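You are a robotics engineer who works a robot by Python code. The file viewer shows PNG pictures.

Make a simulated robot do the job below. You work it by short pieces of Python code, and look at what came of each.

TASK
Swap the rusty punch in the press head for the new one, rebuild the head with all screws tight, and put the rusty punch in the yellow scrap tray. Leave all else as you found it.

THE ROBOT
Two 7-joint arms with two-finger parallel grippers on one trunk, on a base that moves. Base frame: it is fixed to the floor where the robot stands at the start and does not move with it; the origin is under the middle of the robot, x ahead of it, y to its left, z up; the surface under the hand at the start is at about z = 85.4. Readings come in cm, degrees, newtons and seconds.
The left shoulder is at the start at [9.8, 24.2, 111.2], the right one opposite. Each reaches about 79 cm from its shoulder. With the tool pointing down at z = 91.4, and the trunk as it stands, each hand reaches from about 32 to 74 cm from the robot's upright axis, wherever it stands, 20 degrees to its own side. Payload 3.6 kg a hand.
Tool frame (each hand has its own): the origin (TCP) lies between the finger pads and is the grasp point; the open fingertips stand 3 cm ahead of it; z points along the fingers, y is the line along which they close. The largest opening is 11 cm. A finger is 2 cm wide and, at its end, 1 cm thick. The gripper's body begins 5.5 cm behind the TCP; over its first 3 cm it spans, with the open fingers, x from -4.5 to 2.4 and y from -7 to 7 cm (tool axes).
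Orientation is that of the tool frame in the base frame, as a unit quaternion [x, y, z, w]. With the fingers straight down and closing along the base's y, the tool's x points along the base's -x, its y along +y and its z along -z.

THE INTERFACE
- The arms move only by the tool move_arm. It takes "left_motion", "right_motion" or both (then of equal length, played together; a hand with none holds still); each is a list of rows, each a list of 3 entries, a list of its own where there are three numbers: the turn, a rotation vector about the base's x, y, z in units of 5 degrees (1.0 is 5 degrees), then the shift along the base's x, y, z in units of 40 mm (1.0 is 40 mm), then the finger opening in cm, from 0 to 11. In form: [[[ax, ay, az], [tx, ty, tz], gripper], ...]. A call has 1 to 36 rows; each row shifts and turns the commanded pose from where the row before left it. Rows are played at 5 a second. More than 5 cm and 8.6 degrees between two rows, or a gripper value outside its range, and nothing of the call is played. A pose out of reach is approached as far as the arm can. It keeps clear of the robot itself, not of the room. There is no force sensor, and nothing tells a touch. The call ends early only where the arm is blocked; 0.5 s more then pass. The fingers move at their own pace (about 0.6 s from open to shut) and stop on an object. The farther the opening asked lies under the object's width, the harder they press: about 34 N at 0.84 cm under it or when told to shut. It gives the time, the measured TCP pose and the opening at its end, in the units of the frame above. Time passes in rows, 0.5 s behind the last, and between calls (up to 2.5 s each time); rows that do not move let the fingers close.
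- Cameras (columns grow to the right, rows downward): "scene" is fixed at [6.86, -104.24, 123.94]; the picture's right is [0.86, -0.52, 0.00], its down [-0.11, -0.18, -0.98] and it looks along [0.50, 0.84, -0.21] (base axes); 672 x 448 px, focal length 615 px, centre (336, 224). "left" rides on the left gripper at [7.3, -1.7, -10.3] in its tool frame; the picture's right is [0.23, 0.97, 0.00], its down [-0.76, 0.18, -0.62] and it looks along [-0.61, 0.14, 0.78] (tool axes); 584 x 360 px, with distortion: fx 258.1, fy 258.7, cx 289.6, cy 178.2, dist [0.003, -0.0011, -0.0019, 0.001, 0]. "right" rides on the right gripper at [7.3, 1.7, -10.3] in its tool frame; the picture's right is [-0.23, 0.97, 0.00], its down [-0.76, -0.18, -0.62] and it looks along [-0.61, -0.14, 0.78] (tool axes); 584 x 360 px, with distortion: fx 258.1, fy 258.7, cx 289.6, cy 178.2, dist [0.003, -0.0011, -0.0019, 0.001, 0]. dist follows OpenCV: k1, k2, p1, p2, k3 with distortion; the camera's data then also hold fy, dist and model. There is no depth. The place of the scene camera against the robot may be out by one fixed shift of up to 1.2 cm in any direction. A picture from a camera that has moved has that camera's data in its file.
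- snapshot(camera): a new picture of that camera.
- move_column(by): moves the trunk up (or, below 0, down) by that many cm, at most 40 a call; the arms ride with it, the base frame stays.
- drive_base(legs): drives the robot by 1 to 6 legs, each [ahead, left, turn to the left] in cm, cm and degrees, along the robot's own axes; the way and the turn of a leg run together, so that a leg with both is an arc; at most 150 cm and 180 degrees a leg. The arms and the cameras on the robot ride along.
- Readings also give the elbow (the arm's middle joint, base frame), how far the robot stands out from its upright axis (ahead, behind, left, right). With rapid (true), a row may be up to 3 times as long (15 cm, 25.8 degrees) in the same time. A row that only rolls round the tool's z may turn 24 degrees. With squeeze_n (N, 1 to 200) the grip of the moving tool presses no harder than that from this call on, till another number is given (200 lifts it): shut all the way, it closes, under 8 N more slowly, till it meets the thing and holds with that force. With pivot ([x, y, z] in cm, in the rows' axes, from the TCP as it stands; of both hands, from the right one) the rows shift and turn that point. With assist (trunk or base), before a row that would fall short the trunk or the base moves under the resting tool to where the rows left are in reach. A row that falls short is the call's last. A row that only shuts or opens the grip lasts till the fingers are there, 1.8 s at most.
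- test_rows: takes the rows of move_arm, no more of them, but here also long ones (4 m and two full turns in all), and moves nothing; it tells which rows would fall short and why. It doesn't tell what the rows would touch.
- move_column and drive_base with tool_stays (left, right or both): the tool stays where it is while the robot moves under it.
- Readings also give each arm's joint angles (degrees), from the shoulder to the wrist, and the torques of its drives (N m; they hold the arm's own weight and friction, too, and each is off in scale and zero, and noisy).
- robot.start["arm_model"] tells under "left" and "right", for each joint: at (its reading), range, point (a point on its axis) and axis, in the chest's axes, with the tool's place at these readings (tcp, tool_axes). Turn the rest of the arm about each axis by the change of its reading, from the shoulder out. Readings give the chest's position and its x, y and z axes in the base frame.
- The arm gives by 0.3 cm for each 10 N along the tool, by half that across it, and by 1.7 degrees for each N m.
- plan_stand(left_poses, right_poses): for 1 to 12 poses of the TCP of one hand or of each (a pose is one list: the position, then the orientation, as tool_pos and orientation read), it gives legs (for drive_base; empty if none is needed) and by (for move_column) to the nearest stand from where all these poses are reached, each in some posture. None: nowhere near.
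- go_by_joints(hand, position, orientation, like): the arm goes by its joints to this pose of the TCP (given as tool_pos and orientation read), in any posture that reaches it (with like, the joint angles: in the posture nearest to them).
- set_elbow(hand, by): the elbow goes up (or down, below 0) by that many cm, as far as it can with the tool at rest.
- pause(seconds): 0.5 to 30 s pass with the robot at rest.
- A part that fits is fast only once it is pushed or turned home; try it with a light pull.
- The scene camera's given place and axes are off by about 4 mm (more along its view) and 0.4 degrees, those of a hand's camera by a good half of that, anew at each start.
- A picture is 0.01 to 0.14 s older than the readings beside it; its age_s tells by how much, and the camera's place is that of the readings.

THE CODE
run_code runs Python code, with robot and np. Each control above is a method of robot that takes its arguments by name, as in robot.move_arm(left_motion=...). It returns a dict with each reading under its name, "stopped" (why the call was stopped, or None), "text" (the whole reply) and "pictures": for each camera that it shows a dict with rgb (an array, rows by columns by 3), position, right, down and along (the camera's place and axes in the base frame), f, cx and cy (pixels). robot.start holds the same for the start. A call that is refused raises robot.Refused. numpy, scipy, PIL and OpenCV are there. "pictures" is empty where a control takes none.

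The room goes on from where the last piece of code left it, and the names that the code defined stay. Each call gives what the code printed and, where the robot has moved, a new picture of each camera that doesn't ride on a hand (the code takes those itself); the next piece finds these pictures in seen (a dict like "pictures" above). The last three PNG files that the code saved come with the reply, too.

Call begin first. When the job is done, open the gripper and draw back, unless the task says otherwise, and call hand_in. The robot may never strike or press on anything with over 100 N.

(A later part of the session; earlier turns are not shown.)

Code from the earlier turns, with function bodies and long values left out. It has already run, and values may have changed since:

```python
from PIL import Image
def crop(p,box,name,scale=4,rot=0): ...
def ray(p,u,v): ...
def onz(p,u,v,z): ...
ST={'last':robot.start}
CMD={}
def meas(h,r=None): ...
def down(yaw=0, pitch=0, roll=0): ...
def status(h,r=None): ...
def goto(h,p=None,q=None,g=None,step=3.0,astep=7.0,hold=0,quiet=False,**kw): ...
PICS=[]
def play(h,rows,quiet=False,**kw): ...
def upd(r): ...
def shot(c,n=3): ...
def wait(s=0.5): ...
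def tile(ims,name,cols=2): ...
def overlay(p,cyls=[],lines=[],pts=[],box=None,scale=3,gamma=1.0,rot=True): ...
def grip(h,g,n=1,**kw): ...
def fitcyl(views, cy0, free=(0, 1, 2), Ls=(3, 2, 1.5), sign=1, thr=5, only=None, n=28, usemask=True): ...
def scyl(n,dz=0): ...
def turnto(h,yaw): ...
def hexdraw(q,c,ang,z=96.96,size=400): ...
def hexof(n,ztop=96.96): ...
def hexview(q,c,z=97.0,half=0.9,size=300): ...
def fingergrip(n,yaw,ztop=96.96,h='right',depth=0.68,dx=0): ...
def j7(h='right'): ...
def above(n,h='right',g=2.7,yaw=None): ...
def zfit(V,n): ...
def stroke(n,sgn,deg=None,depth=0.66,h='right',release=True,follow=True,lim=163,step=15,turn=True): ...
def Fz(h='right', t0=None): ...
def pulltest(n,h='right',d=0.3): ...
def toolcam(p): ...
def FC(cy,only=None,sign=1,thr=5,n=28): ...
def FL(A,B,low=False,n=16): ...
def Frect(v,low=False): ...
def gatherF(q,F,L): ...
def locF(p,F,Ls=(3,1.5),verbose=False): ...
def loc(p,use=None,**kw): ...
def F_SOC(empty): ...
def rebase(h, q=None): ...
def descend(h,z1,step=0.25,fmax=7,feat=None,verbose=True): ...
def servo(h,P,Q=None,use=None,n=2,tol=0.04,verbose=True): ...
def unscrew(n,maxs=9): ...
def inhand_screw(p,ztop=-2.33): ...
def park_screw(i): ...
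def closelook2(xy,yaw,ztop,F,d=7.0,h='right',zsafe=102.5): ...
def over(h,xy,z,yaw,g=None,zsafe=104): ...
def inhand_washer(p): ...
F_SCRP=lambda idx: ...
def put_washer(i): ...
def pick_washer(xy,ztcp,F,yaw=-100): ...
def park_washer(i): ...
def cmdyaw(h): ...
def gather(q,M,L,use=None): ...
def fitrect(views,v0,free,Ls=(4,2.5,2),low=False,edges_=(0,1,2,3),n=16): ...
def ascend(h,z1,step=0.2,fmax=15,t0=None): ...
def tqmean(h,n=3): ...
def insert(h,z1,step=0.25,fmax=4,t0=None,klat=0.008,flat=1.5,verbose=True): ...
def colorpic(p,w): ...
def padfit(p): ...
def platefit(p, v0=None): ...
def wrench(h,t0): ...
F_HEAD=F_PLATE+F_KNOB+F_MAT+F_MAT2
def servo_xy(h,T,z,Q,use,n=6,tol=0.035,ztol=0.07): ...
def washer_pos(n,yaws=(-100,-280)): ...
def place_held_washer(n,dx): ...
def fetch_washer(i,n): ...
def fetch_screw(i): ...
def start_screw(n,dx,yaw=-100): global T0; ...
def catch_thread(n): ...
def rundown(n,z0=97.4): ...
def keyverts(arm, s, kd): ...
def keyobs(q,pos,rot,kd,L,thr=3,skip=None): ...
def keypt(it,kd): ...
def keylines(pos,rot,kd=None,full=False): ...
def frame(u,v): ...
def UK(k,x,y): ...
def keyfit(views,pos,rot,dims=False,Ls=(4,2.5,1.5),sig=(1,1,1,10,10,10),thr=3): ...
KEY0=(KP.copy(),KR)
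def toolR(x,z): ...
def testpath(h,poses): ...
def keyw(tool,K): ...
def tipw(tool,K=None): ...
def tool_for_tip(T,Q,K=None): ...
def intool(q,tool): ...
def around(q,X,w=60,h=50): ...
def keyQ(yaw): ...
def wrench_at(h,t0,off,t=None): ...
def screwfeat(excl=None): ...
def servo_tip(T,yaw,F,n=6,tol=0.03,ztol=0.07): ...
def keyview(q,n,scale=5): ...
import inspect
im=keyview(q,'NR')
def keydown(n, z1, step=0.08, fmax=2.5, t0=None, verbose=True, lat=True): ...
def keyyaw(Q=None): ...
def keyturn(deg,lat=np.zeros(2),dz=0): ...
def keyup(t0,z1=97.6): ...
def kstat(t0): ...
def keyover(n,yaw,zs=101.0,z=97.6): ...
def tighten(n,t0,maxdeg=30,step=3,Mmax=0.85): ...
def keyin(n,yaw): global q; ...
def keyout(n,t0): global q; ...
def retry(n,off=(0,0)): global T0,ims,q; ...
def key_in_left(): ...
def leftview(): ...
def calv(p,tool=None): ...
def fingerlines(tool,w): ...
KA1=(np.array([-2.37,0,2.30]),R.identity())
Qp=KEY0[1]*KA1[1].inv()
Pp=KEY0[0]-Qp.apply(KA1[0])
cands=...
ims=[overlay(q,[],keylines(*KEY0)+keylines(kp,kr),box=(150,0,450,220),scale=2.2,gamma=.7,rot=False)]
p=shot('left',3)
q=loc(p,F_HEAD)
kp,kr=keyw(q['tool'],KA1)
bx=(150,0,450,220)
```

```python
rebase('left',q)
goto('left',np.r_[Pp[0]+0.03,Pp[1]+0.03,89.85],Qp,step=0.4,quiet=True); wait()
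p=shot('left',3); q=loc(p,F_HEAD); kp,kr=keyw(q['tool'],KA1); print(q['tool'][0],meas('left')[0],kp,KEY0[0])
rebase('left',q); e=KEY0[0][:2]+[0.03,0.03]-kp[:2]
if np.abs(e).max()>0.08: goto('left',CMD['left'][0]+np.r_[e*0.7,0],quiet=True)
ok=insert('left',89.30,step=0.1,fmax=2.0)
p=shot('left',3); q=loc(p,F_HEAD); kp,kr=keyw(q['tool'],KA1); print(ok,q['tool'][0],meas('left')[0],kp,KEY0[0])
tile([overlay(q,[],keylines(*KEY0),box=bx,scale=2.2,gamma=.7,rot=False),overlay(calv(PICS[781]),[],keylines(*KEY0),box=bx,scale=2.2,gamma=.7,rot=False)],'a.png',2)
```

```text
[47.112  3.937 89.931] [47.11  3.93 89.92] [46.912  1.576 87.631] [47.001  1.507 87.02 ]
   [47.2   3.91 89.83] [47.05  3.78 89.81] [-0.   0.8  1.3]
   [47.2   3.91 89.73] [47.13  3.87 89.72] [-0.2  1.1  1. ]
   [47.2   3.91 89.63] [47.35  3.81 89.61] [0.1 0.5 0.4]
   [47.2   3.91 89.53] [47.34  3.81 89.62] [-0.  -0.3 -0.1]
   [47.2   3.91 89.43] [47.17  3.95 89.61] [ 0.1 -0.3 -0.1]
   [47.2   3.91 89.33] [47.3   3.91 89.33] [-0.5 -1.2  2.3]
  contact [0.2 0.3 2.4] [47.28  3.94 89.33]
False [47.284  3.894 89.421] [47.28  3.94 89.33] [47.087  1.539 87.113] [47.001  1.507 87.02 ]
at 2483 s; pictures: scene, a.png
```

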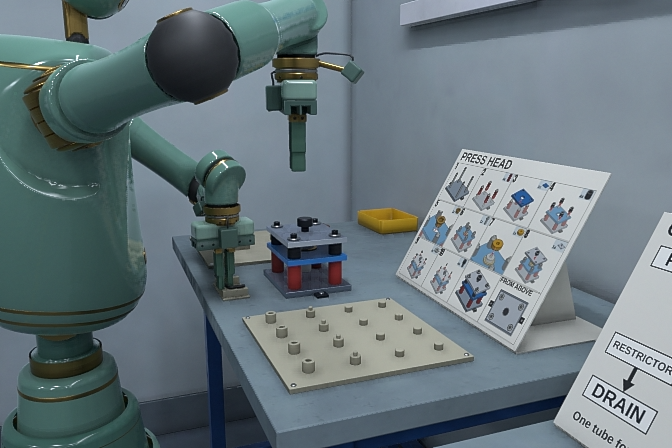

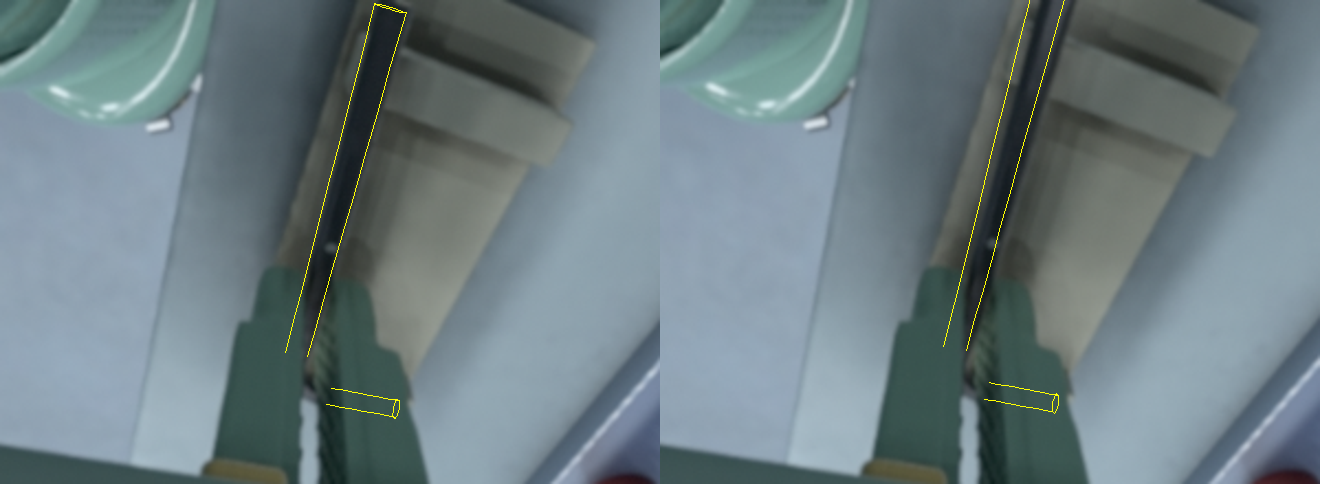

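```python
grip('left',1.1,n=2,squeeze_n=15); wait(); grip('left',2.4); wait()
goto('left',CMD['left'][0]+[0,0,1.3],step=0.5,quiet=True); goto('left',CMD['left'][0]+[0,0,2.9],step=1.5,quiet=True); wait()
p=shot('left',3); q=loc(p,F_HEAD); fk_=keyfit([q],*KEY0,sig=(.5,.5,.02,.5,.5,5)); print(fk_[0],KEY0[0],(fk_[1]*KEY0[1].inv()).as_rotvec(degrees=True))
tile([overlay(q,[],keylines(*KEY0),box=bx,scale=2.2,gamma=.7,rot=False),overlay(calv(PICS[777]),[],keylines(*KEY0),box=bx,scale=2.2,gamma=.7,rot=False)],'a.png',2)
```

```text
left t=2483.5 pos [47.31  3.92 89.29] err [ 0.114  0.01  -0.041] rerr [0.155 0.024 0.101] w 1.12 stopped None
left t=2484.6 pos [47.34  3.93 89.34] err [0.144 0.02  0.009] rerr [ 0.155  0.024 -0.061] w 2.4 stopped None
keyfit n [38] med 0.14 sd [0.01 0.03 0.02 0.5  0.49 0.13]
[46.955  1.542 87.021] [47.001  1.507 87.02 ] [ 0.039 -0.022 -0.275]
at 2487 s; pictures: scene, a.png
```

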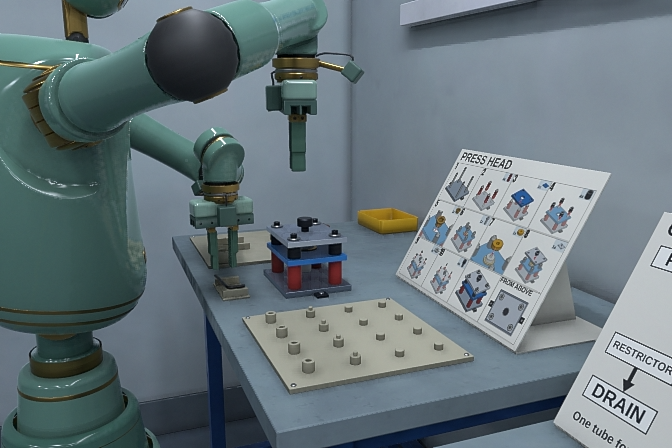

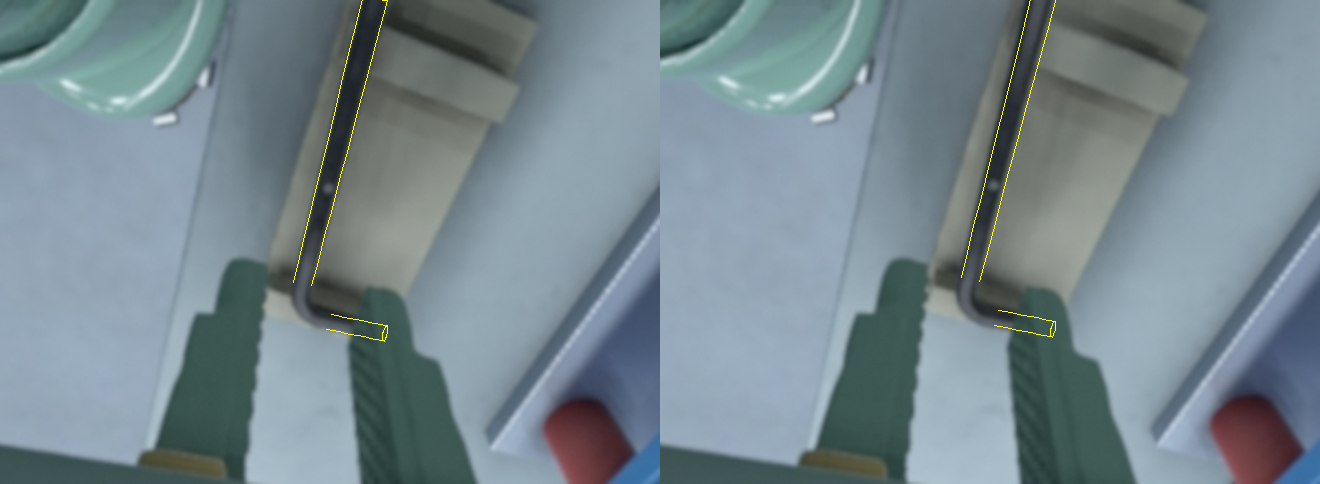

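```python
goto('left',np.r_[CMD['left'][0][:2],108],quiet=True,squeeze_n=200); goto('left',(62,22,110),down(-100),quiet=True)
goto('left',(78.6,20.7,106),down(-100),g=5.5); wait()
p=shot('left',3); Image.fromarray(p['rgb']).resize((1168,720),Image.BICUBIC).save('a.png')
print([k for k in ST['last'] if k not in('text','pictures')]); print(ST['last']['text'])
for Q_,nm in ((down(-100),'-100'),(down(-170),'-170'),(down(10),'10')):
    print(nm,robot.plan_stand(left_poses=[list(map(float,[108.7,36.4,94]))+list(map(float,Q_.as_quat())),list(map(float,[108.7,36.4,104]))+list(map(float,Q_.as_quat()))])['text'])
```

```text
left t=2492.7 pos [ 79.    20.64 105.75] err [ 0.4  -0.06 -0.25] rerr [-0.045  0.411 -0.139] w 5.52 stopped None
['stopped', 'clock', 'left_tool_pos', 'left_orientation', 'left_width', 'left_joint angles', 'left_joint torques', 'left_elbow', 'right_tool_pos', 'right_orientation', 'right_width', 'right_joint angles', 'right_joint torques', 'right_elbow', 'trunk travel left (down, up)', 'robot x, y, heading', 'stands out', 'chest position', 'chest axes']
clock: 2493.2
left_tool_pos: [78.97, 20.64, 105.79]
left_orientation: [0.767, 0.642, -0.003, 0.0]
left_width: 5.52
left_joint angles: [83.9, 24.8, -60.3, 74.4, 125.8, -140.7, 9.1]
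left_joint torques: [17.11, 1.61, 6.63, 2.56, -0.09, -0.08, -0.09]
left_elbow: [60.52, 41.53, 116.13]
right_tool_pos: [50.03, -21.91, 114.84]
right_orientation: [0.982, -0.189, 0.001, -0.009]
right_width: 1.98
right_joint angles: [120.0, 67.4, -91.3, 123.1, -115.3, 125.7, 23.6]
right_joint torques: [9.41, -3.6, 7.2, -2.2, -0.02, 0.02, 0.17]
right_elbow: [28.5, -40.61, 127.39]
trunk travel left (down, up): [-32.9, 43.4]
robot x, y, heading: [19.36, 14.4, -11.4]
stands out: [62.9, 29.8, 42.8, 58.4]
chest position: [23.61, 13.38, 121.7]
chest axes: [[0.973, -0.1962, -0.122], [0.1977, 0.9803, 0.0001], [0.1195, -0.0242, 0.9925]]
-100 legs: [[15.0, 15.0, 0.0], [0.0, 0.0, -30.0]]
by: 0.0
-170 legs: [[15.0, 15.0, 0.0], [0.0, 0.0, -30.0]]
by: 0.0
10 legs: [[15.0, 15.0, 0.0], [0.0, 0.0, -30.0]]
by: 0.0
at 2493 s; pictures: scene, a.png
```

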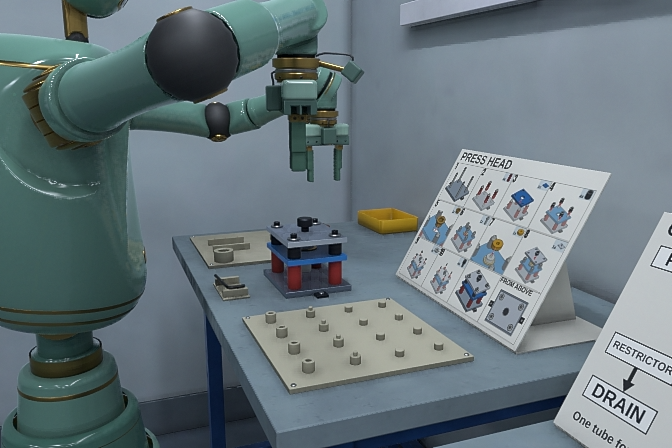

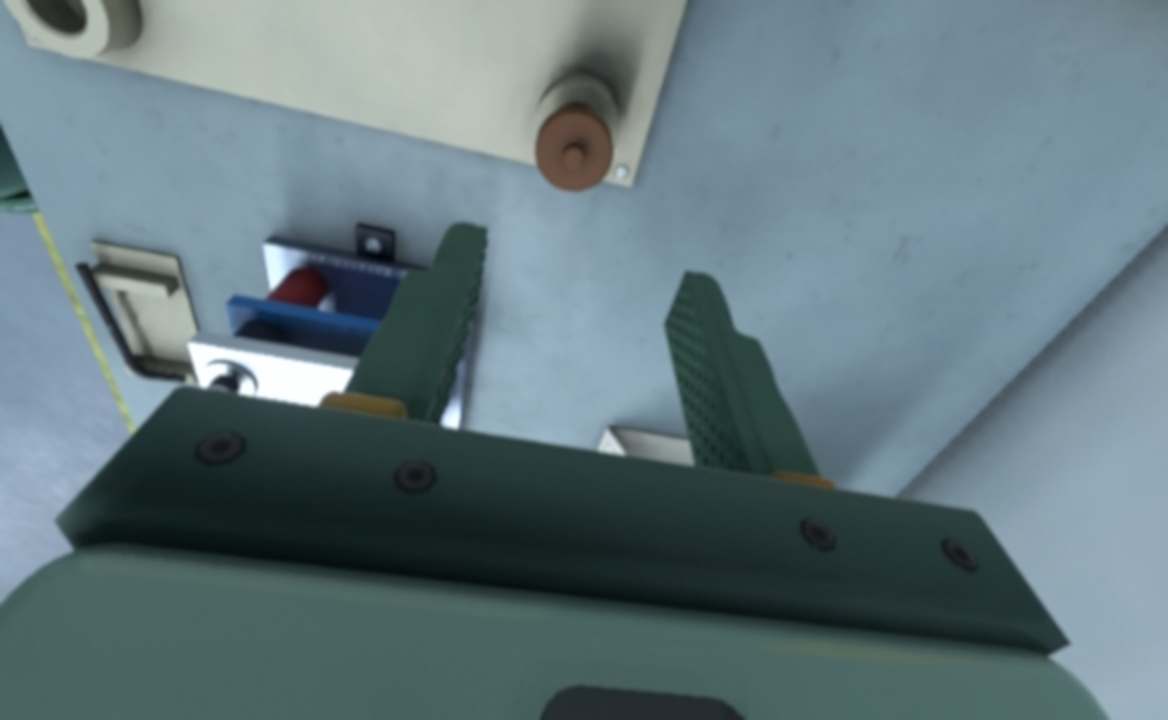

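```python
s=shot('scene',4)
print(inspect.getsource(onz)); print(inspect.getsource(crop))
for nm,uv,z in [('tableNL',(173,237),85.4),('tableNR',(275,434),85.4),('tableFL',(352,221),85.4),('tray rim a',(357,211),88.9),('tray rim b',(394,208),88.9),('tray rim c',(418,217),88.9),('tray rim d',(383,221),88.9)]:
    print(nm,onz(s,uv,z).round(1))
im=Image.fromarray(s['rgb'])
tile([im.crop((340,190,440,250)).resize((1000,600),Image.BICUBIC),im.crop((120,220,280,448)).resize((421,600),Image.BICUBIC)],'a.png',2)
print(robot.start['text'][:1500])
```

```text
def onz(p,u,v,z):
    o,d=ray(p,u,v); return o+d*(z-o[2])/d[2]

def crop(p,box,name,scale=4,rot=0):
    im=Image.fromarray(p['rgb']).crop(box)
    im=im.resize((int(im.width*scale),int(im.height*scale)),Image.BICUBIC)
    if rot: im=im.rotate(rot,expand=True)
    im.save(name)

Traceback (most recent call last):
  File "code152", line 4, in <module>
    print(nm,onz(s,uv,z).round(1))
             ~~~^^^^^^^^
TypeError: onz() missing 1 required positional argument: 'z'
at 2493 s; pictures: none, as the robot has not moved
```

```python
for nm,uv,z in [('tableNL',(173,237),85.4),('tableNR',(275,434),85.4),('tableFL',(352,221),85.4),('tray rim a',(357,211),88.9),('tray rim b',(394,208),88.9),('tray rim c',(418,217),88.9),('tray rim d',(383,221),88.9)]:
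    print(nm,onz(s,*uv,z).round(1))
im=Image.fromarray(s['rgb'])
tile([im.crop((340,190,440,250)).resize((1000,600),Image.BICUBIC),im.crop((120,220,280,448)).resize((421,600),Image.BICUBIC)],'a.png',2)
print(robot.start['text'][:1500])
```

```text
tableNL [52.1 55.4 85.4]
tableNR [ 33.8 -46.1  85.4]
tableFL [104.2  48.   85.4]
tray rim a [104.2  45.4  88.9]
tray rim b [116.4  43.5  88.9]
tray rim c [114.2  29.2  88.9]
tray rim d [102.6  29.8  88.9]
clock: 0.0
left_tool_pos: [38.48, 15.12, 111.61]
left_orientation: [-0.001, 1.0, 0.0, 0.0]
left_width: 11.0
left_joint angles: [142.5, 41.4, -96.7, 119.0, 163.4, -114.2, 114.7]
left_joint torques: [10.69, -1.03, 6.09, -3.3, -0.01, -0.08, -0.1]
left_elbow: [29.51, 42.79, 127.31]
right_tool_pos: [45.08, -19.31, 112.66]
right_orientation: [0.001, 1.0, 0.0, -0.001]
right_width: 11.02
right_joint angles: [135.9, 43.1, -94.1, 105.6, -106.0, 126.5, -160.2]
right_joint torques: [12.21, -3.24, 7.25, -3.13, 0.03, 0.04, 0.17]
right_elbow: [30.59, -43.45, 124.75]
trunk travel left (down, up): [-23.0, 53.3]
robot x, y, heading: [-0.14, 0.03, -0.0]
stands out: [50.5, 27.0, 49.0, 49.9]
chest position: [7.83, -0.0, 111.74]
chest axes: [[0.9759, 0.0, -0.2182], [0.0, 1.0, 0.0], [0.2182, 0.0, 0.9759]]
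at 2493 s; pictures: a.png
```

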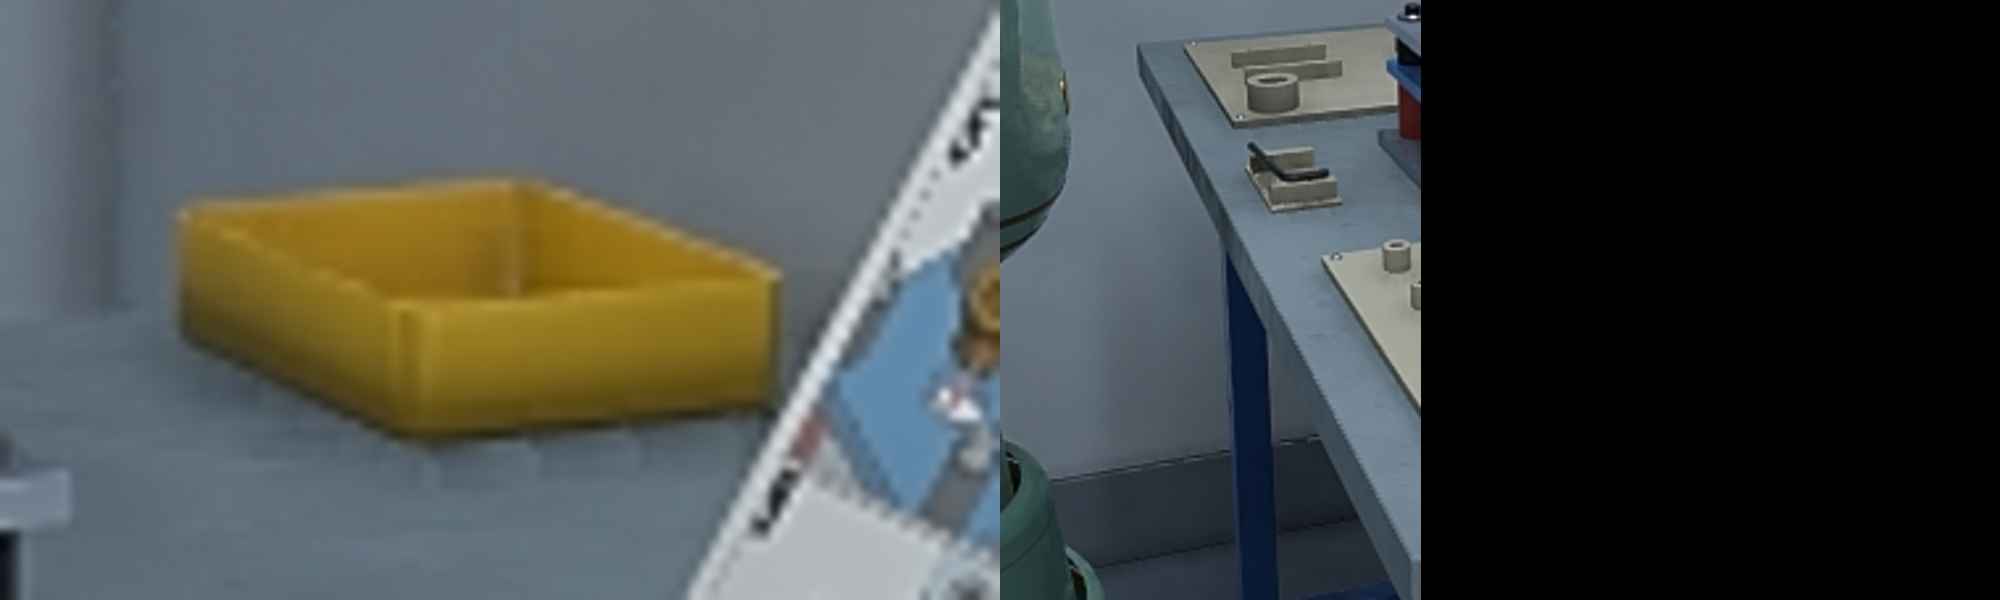

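```python
print([ (j['range']) for j in robot.start['arm_model']['left']['joints']] if isinstance(robot.start['arm_model']['left'],dict) and 'joints' in robot.start['arm_model']['left'] else robot.start['arm_model']['left'])
goto('left',(78.6,20.7,112),quiet=True); goto('left',(62,40,112),down(-70),quiet=True); status('left')
r=robot.drive_base(legs=[[0,0,-30]]); upd(r); print(r['text'])
```

```text
{'at': [142.51, 41.37, -96.66, 119.0, 163.4, -114.19, 114.66], 'range': [[-66.0, 170.0], [-23.0, 147.0], [-147.0, 147.0], [2.0, 144.0], [-164.0, 164.0], [-164.0, 164.0], [-172.0, 172.0]], 'point': [[1.93, 17.37, 0.02], [1.93, 24.17, 0.02], [6.2, 30.36, 5.59], [17.6, 42.62, 19.92], [21.38, 34.29, 23.04], [25.46, 15.25, 25.1], [26.66, 15.25, 19.74]], 'axis': [[0.0, -1.0, 0.0], [-0.7938, 0.0, 0.6082], [-0.4564, -0.6609, -0.5957], [0.7419, 0.087, -0.6649], [-0.2084, 0.9724, -0.1053], [-0.8775, 0.3606, 0.3162], [-0.2183, 0.0002, 0.9759]], 'slides': [False, False, False, False, False, False, False], 'tcp': [29.61, 15.24, 6.56], 'tool_axes': [[-0.9759, -0.001, -0.2182], [-0.001, 1.0, -0.0004], [0.2183, -0.0002, -0.9759]]}
left t=2496.2 pos [ 61.91  40.   112.01] err [-0.09 -0.    0.01] rerr [ 0.056 -0.319 -0.209] w 5.52 stopped None
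stopped None [] [19.27, 13.99, -41.4] [22.49, 11.22, 121.72]
clock: 2498.1
left_tool_pos: [69.05, 15.05, 112.04]
left_orientation: [0.767, 0.641, 0.002, 0.001]
left_width: 5.52
left_joint angles: [100.7, 74.4, -74.4, 124.4, 150.7, -133.0, 41.8]
left_joint torques: [8.71, 0.57, 7.0, -0.55, -0.14, -0.01, -0.14]
left_elbow: [67.86, 42.75, 122.99]
right_tool_pos: [27.83, -32.51, 114.94]
right_orientation: [0.9, -0.435, 0.002, -0.009]
right_width: 1.98
right_joint angles: [120.0, 67.4, -91.3, 123.1, -115.3, 125.7, 23.6]
right_joint torques: [9.91, -4.46, 7.05, -2.38, -0.08, 0.08, 0.15]
right_elbow: [-0.12, -37.69, 127.43]
trunk travel left (down, up): [-33.0, 43.3]
robot x, y, heading: [19.27, 13.99, -41.4]
stands out: [47.0, 29.6, 60.4, 58.3]
chest position: [22.49, 11.22, 121.72]
chest axes: [[0.7445, -0.6564, -0.1219], [0.6613, 0.7502, -0.0003], [0.0917, -0.0804, 0.9925]]
at 2498 s; pictures: scene
```

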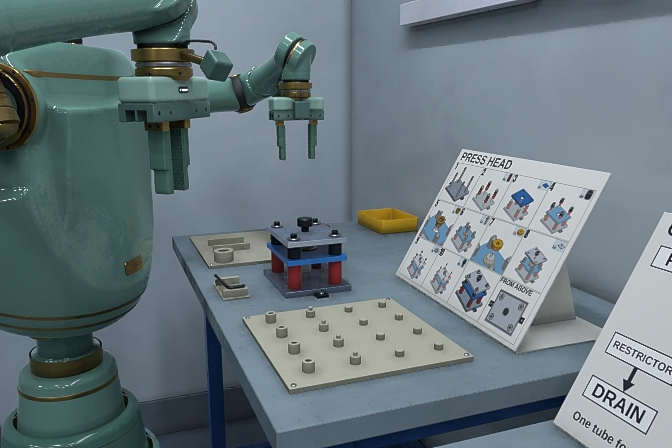

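```python
HP=np.array([78.6,20.7,91.4]); Qg=down(-100,35); Qr=down(-178,-45)
zg=Qg.apply([0,0,1]); zr=Qr.apply([0,0,1]); HR=np.array([106.3,36.5,88.0]); dd=2.1
Pg=HP-dd*zg; Pr=HR-dd*zr; print(Pg,Pr,zr)
testpath('left',[((76,26,110),down(-100),2),(Pg+[0,0,10],Qg,3),(Pg,Qg,3),(Pg+[0,0,14],Qg,3),((88,32,106),down(-178,0),6),(Pr+[-4,0,14],Qr,5),(Pr+[0,0,6],Qr,3),(Pr,Qr,3),(Pr+[2.5,0,0],Qr,2)])
```

```text
[78.809 21.886 93.12 ] [104.816  36.448  89.485] [ 0.707  0.025 -0.707]
every row is in reach
at 2498 s; pictures: scene
```

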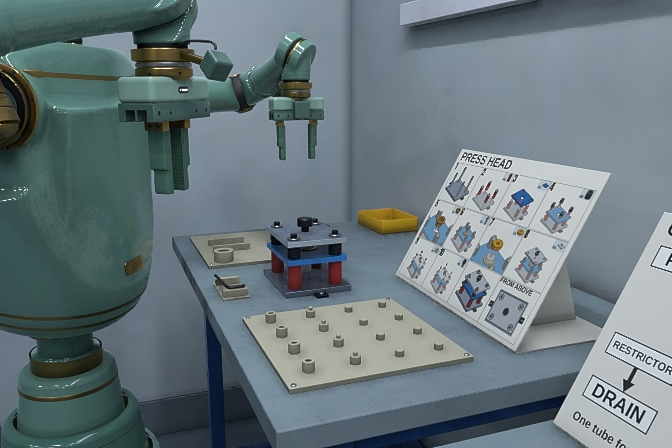

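```python
goto('left',(76,26,112),down(-100),quiet=True); goto('left',(88,32,108),down(-178,0),quiet=True); wait()
goto('left',Pr+[-4,0,14],Qr,astep=5.5); wait(); t1=shot('left',3); print(ST['last']['left_joint angles'],ST['last']['left_elbow'])
goto('left',Pr+[-1,0,7],Qr,step=2); wait(); t2=shot('left',3); print(ST['last']['left_joint angles'],ST['last']['left_elbow'])
tile([Image.fromarray(t['rgb']).resize((876,540),Image.BICUBIC) for t in (t1,t2)],'a.png',2)
```

```text
left t=2505.7 pos [100.75  36.52 103.46] err [-0.066  0.072 -0.025] rerr [-0.072  0.332 -0.043] w 5.52 stopped None
[75.3, 90.9, -76.9, 84.9, 71.7, -56.8, -112.0] [62.32, 50.12, 121.28]
left t=2507.4 pos [103.74  36.36  96.57] err [-0.076 -0.088  0.085] rerr [0.036 0.184 0.002] w 5.52 stopped None
[69.4, 82.6, -80.1, 71.2, 67.3, -43.9, -115.0] [64.95, 47.06, 118.71]
at 2508 s; pictures: scene, a.png
```

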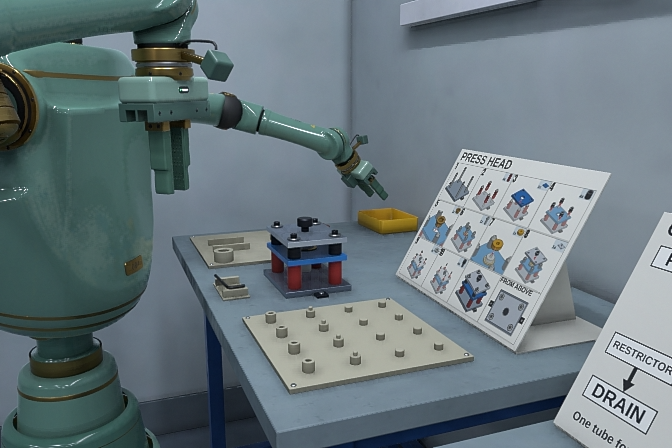

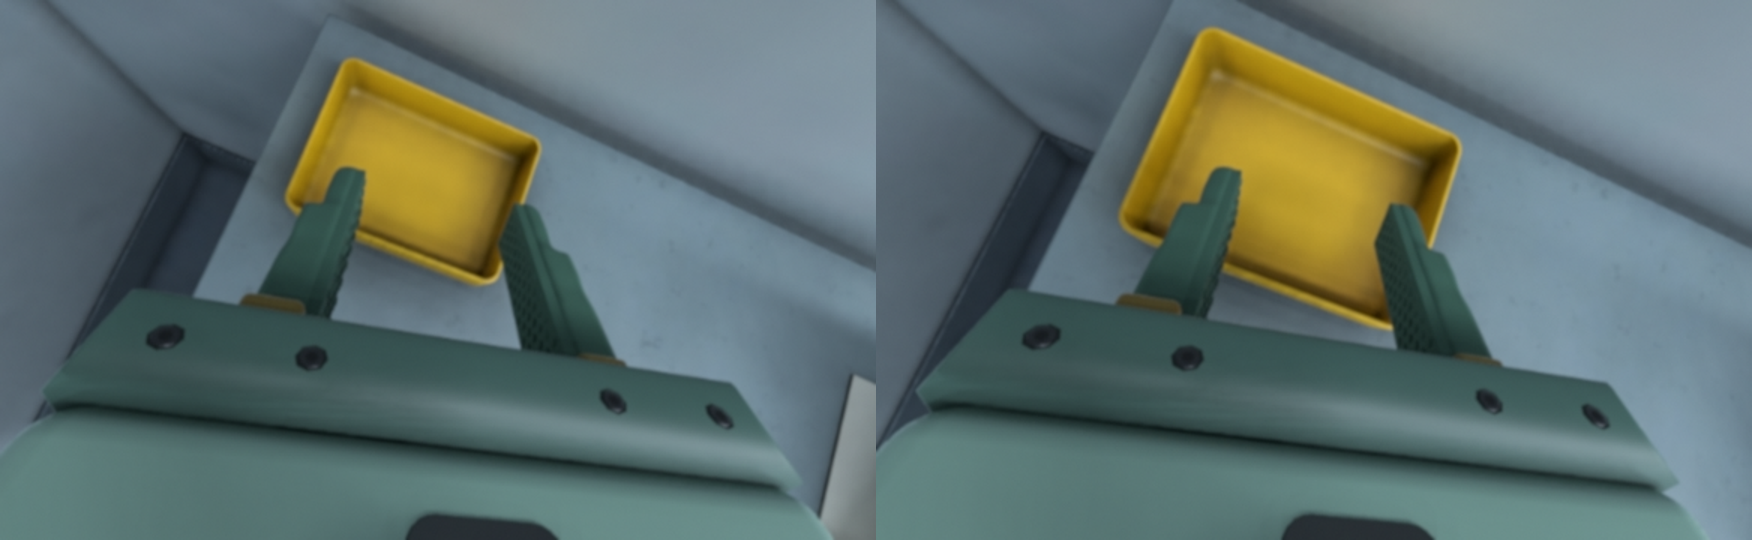

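```python
c1,c2=calv(t1),calv(t2); TRAYPIC=(c1,c2)
def tri2(obs):
    A=np.zeros((3,3)); b=np.zeros(3)
    for p,(u,v) in obs:
        o,d=ray(p,u,v); d=d/np.linalg.norm(d); M=np.eye(3)-np.outer(d,d); A+=M; b+=M@o
    return np.linalg.solve(A,b)
f=lambda u,v,k:(((u-876*k)+.5)/1.5-.5,(v+.5)/1.5-.5)
for nm,a,b in [('rim FL',(349,59),(1209,29)),('rim FR',(541,144),(1461,143)),('rim NL',(286,203),(1119,220)),('floor FL',(354,92),(1214,76)),('floor FR',(515,162),(1421,164))]:
    print(nm,tri2([(c1,f(*a,0)),(c2,f(*b,1))]).round(2))
for nm,a in [('FL',(349,59)),('FR',(541,144)),('NL',(286,203)),('NR',(491,285))]: print(nm,onz(c1,*f(*a,0),89.3).round(1))
tile([overlay(c2,pts=[np.array([109,37,85.7]),np.array([106.3,36.5,85.7]),np.array([112,36.5,85.7])],box=(120,0,440,240),scale=3,rot=False)],'a.png',1)
```

```text
rim FL [117.49  43.98  86.11]
rim FR [112.62  28.63  90.1 ]
rim NL [104.75  45.76  87.03]
floor FL [116.28  43.53  83.43]
floor FR [112.72  29.12  86.12]
FL [115.4  43.4  89.3]
FR [113.1  28.3  89.3]
NL [104.3  45.2  89.3]
NR [101.8  30.2  89.3]
at 2508 s; pictures: a.png
```

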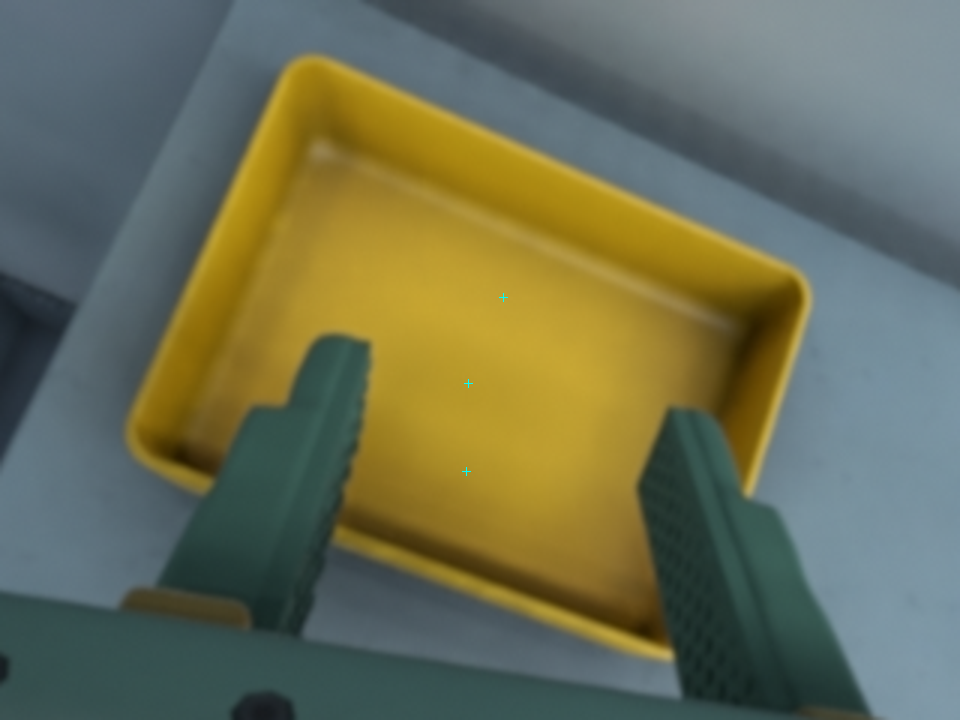

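```python
Qg=down(-100,40); zg=Qg.apply([0,0,1]); Pg=HP-dd*zg
goto('left',Pr+[-4,0,14],Qr,quiet=True); goto('left',(88,32,108),down(-178,0),astep=5.5,quiet=True); goto('left',(79,24,106),down(-100,0),quiet=True)
goto('left',Pg-5*zg+[0,0,2],Qg,astep=5.5); wait(); print(ST['last']['left_joint angles'],ST['last']['left_elbow'])
p=shot('left',3); q=loc(p,F_HEAD); print(q['tool'][0],meas('left')[0],(q['tool'][1]*meas('left')[1].inv()).as_rotvec(degrees=True))
print(scyl('NR'))
Image.fromarray(p['rgb']).resize((1168,720),Image.BICUBIC).save('a.png')
```

```text
left t=2516.2 pos [79.43 25.4  98.74] err [ 0.038  0.206 -0.099] rerr [-0.272  0.236 -0.097] w 5.52 stopped None
[72.5, 99.6, -84.7, 99.1, 150.9, -65.4, -61.0] [59.1, 52.86, 122.74]
[79.472 25.383 98.799] [79.42 25.4  98.76] [-0.006 -0.001  0.006]
(np.float64(59.14549666607927), np.float64(-2.300439526552463), np.float64(96.25029330651297), np.float64(96.95833318416753), np.float64(0.6274774241481013))
at 2517 s; pictures: scene, a.png
```

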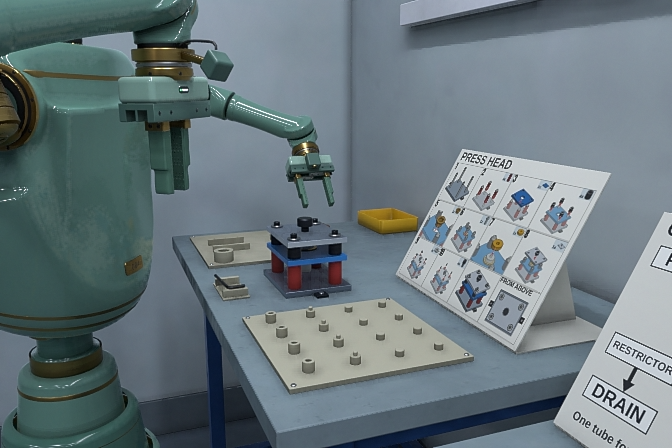

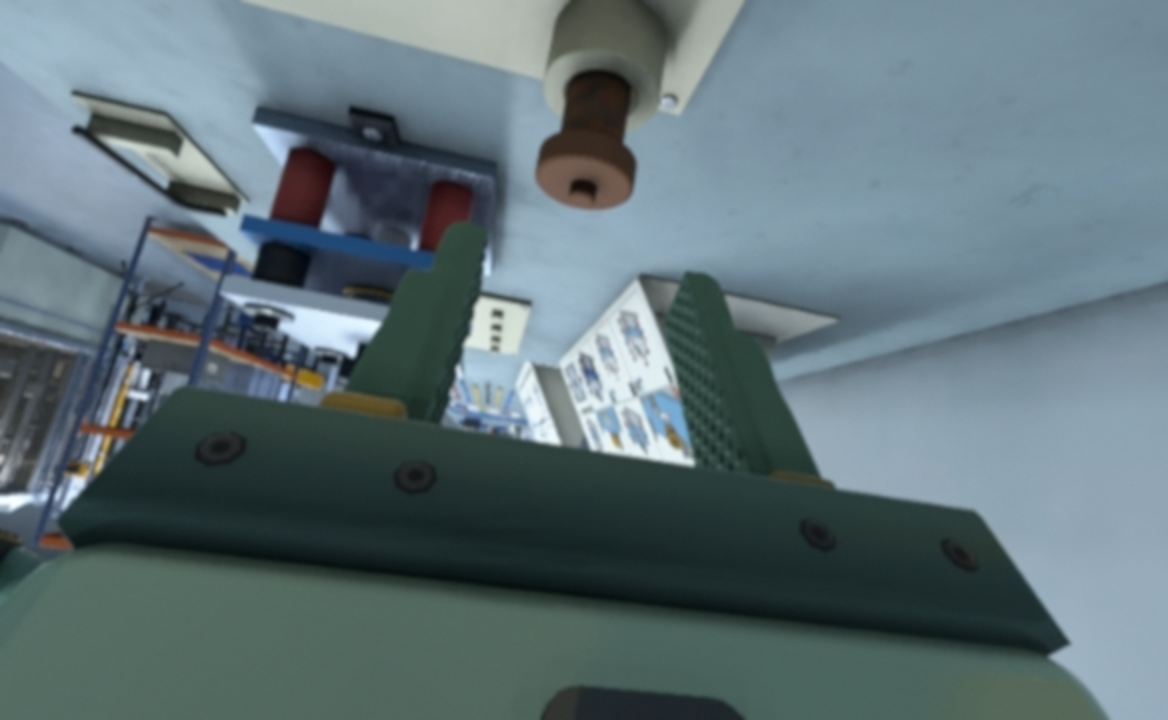

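```python
cy,med,n_=fitcyl([q],(78.6,20.7,90.9,91.9,1.775),free=(0,1),sign=0) if False else fitcyl([q],(78.6,20.7,90.9,91.9,1.775),free=(0,1))
print(cy,med,n_)
ims=[overlay(q,[cy],box=(220,0,380,140),scale=4)]
HP=np.array([cy[0],cy[1],91.4]); assert np.linalg.norm(HP[:2]-[78.6,20.7])<0.5
Pg=HP-dd*zg; rebase('left',q)
goto('left',Pg-2.5*zg,Qg,step=1.5,quiet=True); goto('left',Pg,Qg,step=0.8,quiet=True); wait()
p=shot('left',3); q=calv(p); print(meas('left')[0],Pg)
cy2,med,n_=fitcyl([q],cy,free=(0,1)); print(cy2,med,n_, 'head in tool',q['tool'][1].inv().apply(np.r_[cy2[:2],91.4]-q['tool'][0]))
ims.append(overlay(q,[cy2],fingerlines(q['tool'],5.5),box=(200,40,400,200),scale=3.5)); tile(ims,'a.png',2)
```

```text
[78.528 20.652 90.9   91.9    1.775] 0.1432645960308147 22
[78.76 21.73 92.99] [78.763 21.981 93.009]
[78.495 20.588 90.9   91.9    1.775] 0.11424581078148704 22 head in tool [ 0.129 -0.061  1.97 ]
at 2520 s; pictures: scene, a.png
```

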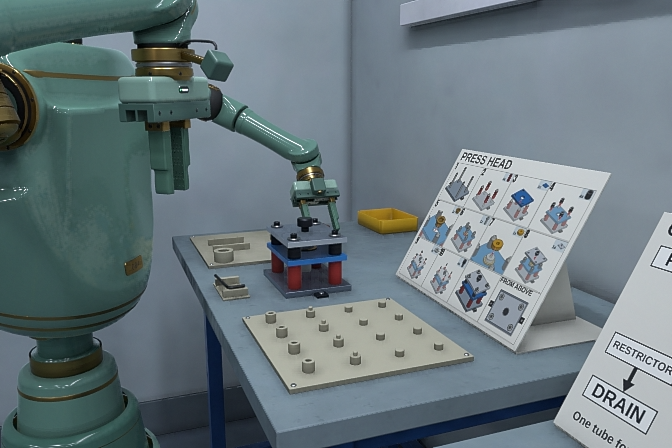

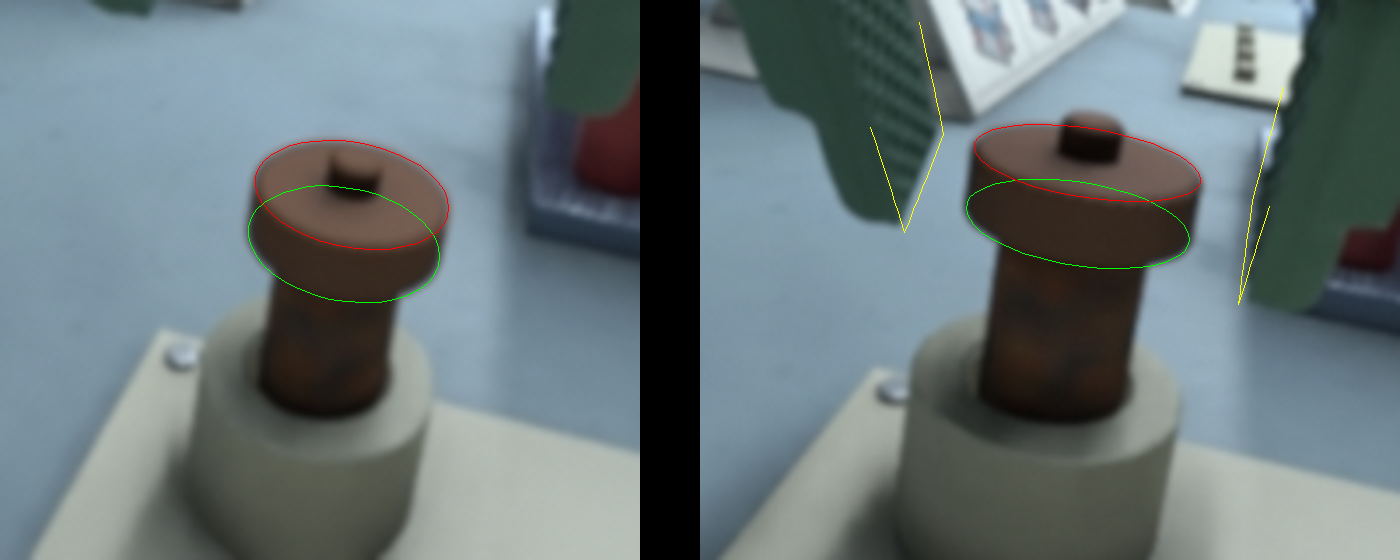

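```python
grip('left',4.0,squeeze_n=200); grip('left',0,n=2); wait(); status('left')
t0=tqmean('left',3)
for i in range(8):
    play('left',[[[0,0,0],[0,0,(0.25 if i<3 else 0.5)/4],0]],quiet=True); F=Fz('left',t0); print(meas('left')[0],F.round(1),ST['last']['left_width'])
    assert F[2]>-12
goto('left',CMD['left'][0]+[0,0,2],step=1,quiet=True); wait()
p=shot('left',3); q=calv(p); Image.fromarray(p['rgb']).crop((180,0,420,220)).resize((960,880),Image.BICUBIC).rotate(180).save('a.png')
```

```text
left t=2520.1 pos [78.74 21.75 92.94] err [-0.023 -0.231 -0.069] rerr [ 0.349 -0.047 -0.004] w 4.02 stopped None
left t=2520.9 pos [78.77 21.73 92.96] err [ 0.007 -0.251 -0.049] rerr [ 0.394 -0.1    0.09 ] w 3.52 stopped None
left t=2521.4 pos [78.77 21.73 92.96] err [ 0.007 -0.251 -0.049] rerr [ 0.394 -0.1    0.09 ] w 3.52 stopped None
[78.73 21.69 93.11] [ 0.6 -0.8 -2.2] 3.52
[78.65 21.73 93.43] [ 0.7 -0.4 -1.8] 3.52
[78.68 21.67 93.58] [ 0.9 -0.4 -1.5] 3.52
[78.61 21.53 94.14] [ 1.1 -0.5 -2. ] 3.52
[78.61 21.79 94.69] [ 0.4  0.3 -0.8] 3.52
[78.65 21.66 95.12] [ 0.6  0.2 -0.7] 3.52
[78.71 21.67 95.52] [-0.   0.2 -1.3] 3.52
[78.7  21.71 96.2 ] [-0.4  1.2 -0.4] 3.52
at 2529 s; pictures: scene, a.png
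```

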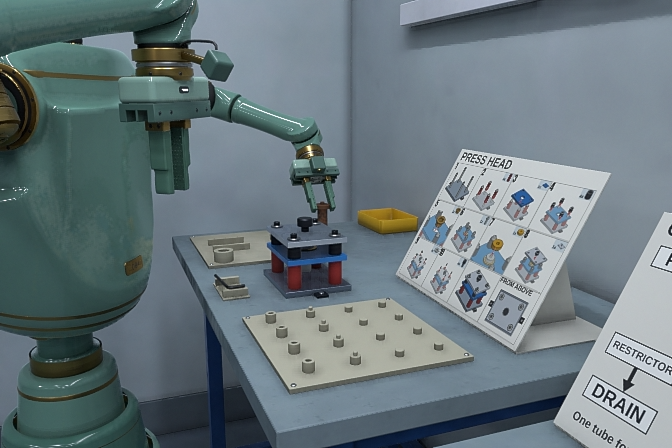

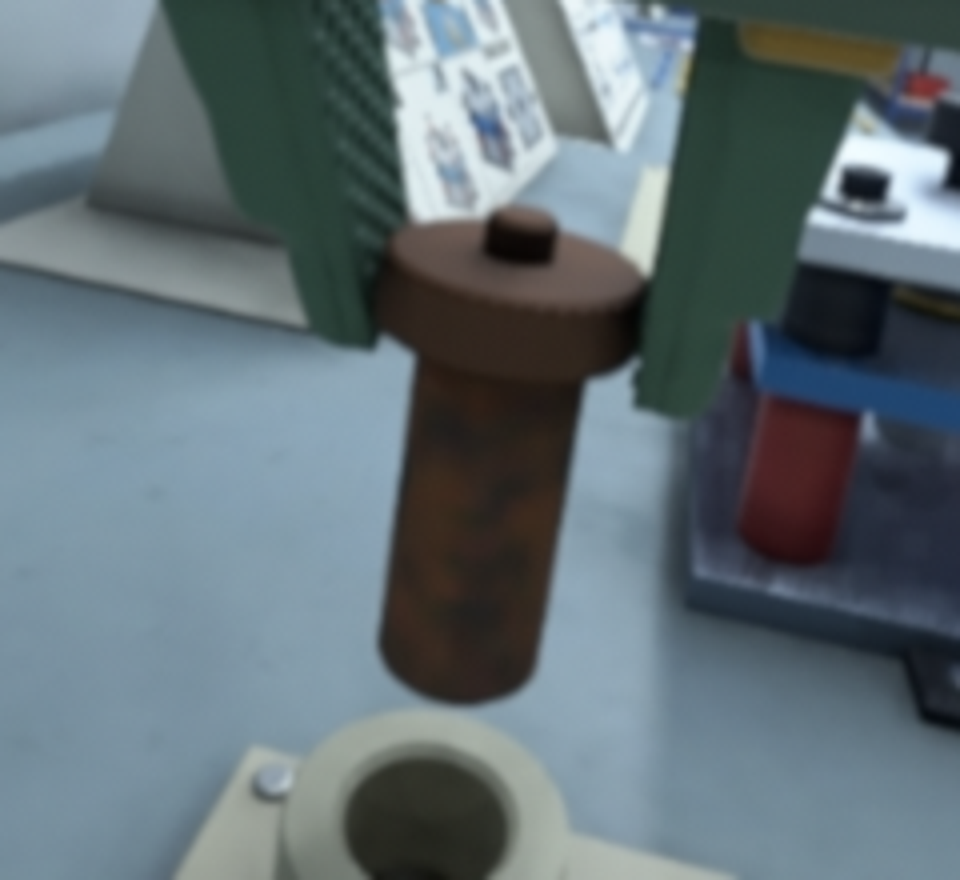

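```python
HT=np.array([0.1,-0.0,2.0])   # head centre in the tool frame
AXT=CMD['left'][1].inv().apply([0,0,-1])  # head -> tip in the tool frame
Qr=down(-189,-41); HR=np.array([107.1,37.0,87.6]); Pr=HR-Qr.apply(HT); print(Pr,Qr.apply(AXT),'tip',HR+5.5*Qr.apply(AXT))
testpath('left',[(CMD['left'][0]+[0,3,4],CMD['left'][1],2),((88,32,103),down(-189,0),8),(Pr+[-2,0,11],Qr,6),(Pr+[0,0,5],Qr,2),(Pr+[0,0,-.5],Qr,3)])
goto('left',CMD['left'][0]+[0,3,4],step=1.5,quiet=True)
goto('left',(88,32,103),down(-189,0),astep=4.5,step=1.5); wait(); pa=shot('left',2)
goto('left',Pr+[-2,0,11],Qr,astep=3.5,step=1.5); wait(); pb=shot('left',2)
bx=(180,0,420,220)
tile([overlay(x,box=bx,scale=2.6) for x in (p,pa,pb)],'a.png',3)
```

```text
[105.729  37.217  89.044] [ 0.976 -0.155 -0.156] tip [112.465  36.15   86.74 ]
every row is in reach
left t=2534.6 pos [ 87.91  31.81 102.9 ] err [-0.09 -0.19 -0.1 ] rerr [ 0.229 -0.018  0.282] w 3.52 stopped None
left t=2538.1 pos [103.56  37.03  99.88] err [-0.169 -0.187 -0.164] rerr [ 0.376  0.101 -0.171] w 3.52 stopped None
at 2539 s; pictures: scene, a.png
```

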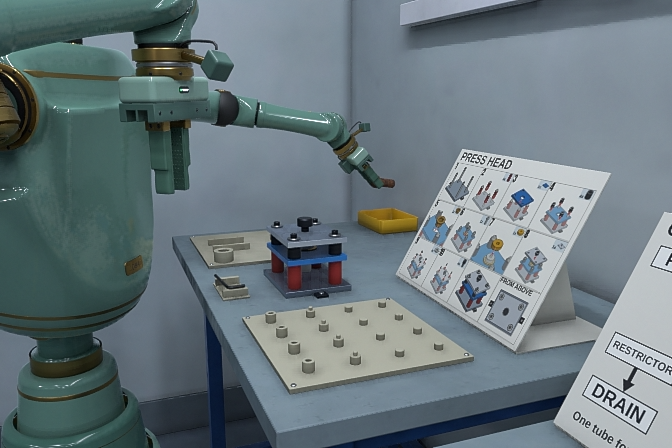

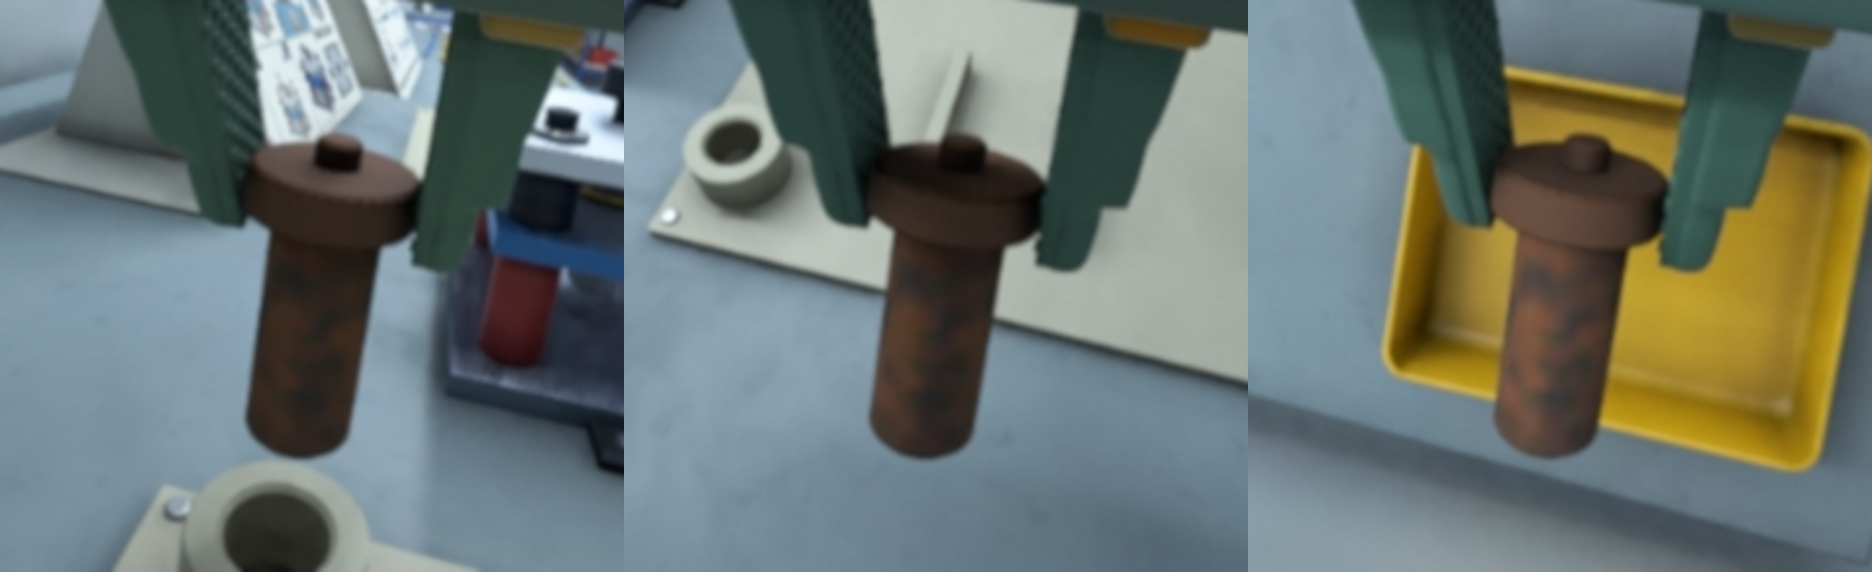

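```python
Qr=down(-189,-42.5); Pr=HR-Qr.apply(HT)
goto('left',Pr+[0,0,4.5],Qr,step=1.2); wait(); pc=calv(shot('left',3)); s=shot('scene',3)
P,Q=meas('left'); Hc=P+Q.apply(HT); Tp=Hc+5.5*Q.apply(AXT); print(Hc,Tp)
rimc=[np.array([x,y,89.3]) for x,y in [(115.6,43.7),(112.9,28.0),(101.6,30.0),(104.3,45.6)]]
rl=[(rimc[i],rimc[(i+1)%4]) for i in range(4)]
dn=np.array([0,0,-4.7])
tile([overlay(pc,lines=rl+[(Hc,Tp),(Hc+dn,Tp+dn)],pts=[np.r_[Tp[:2],85.8],np.r_[Hc[:2],85.8]],box=(130,0,460,240),scale=3,rot=False),overlay(s,lines=rl+[(Hc,Tp)],box=(330,160,430,245),scale=8,rot=False)],'a.png',2)
```

```text
left t=2540.4 pos [105.56  36.97  93.3 ] err [-0.133 -0.253 -0.207] rerr [0.17  0.271 0.072] w 3.52 stopped None
[106.971  36.763  91.896] [112.354  35.919  91.15 ]
at 2541 s; pictures: scene, a.png
```

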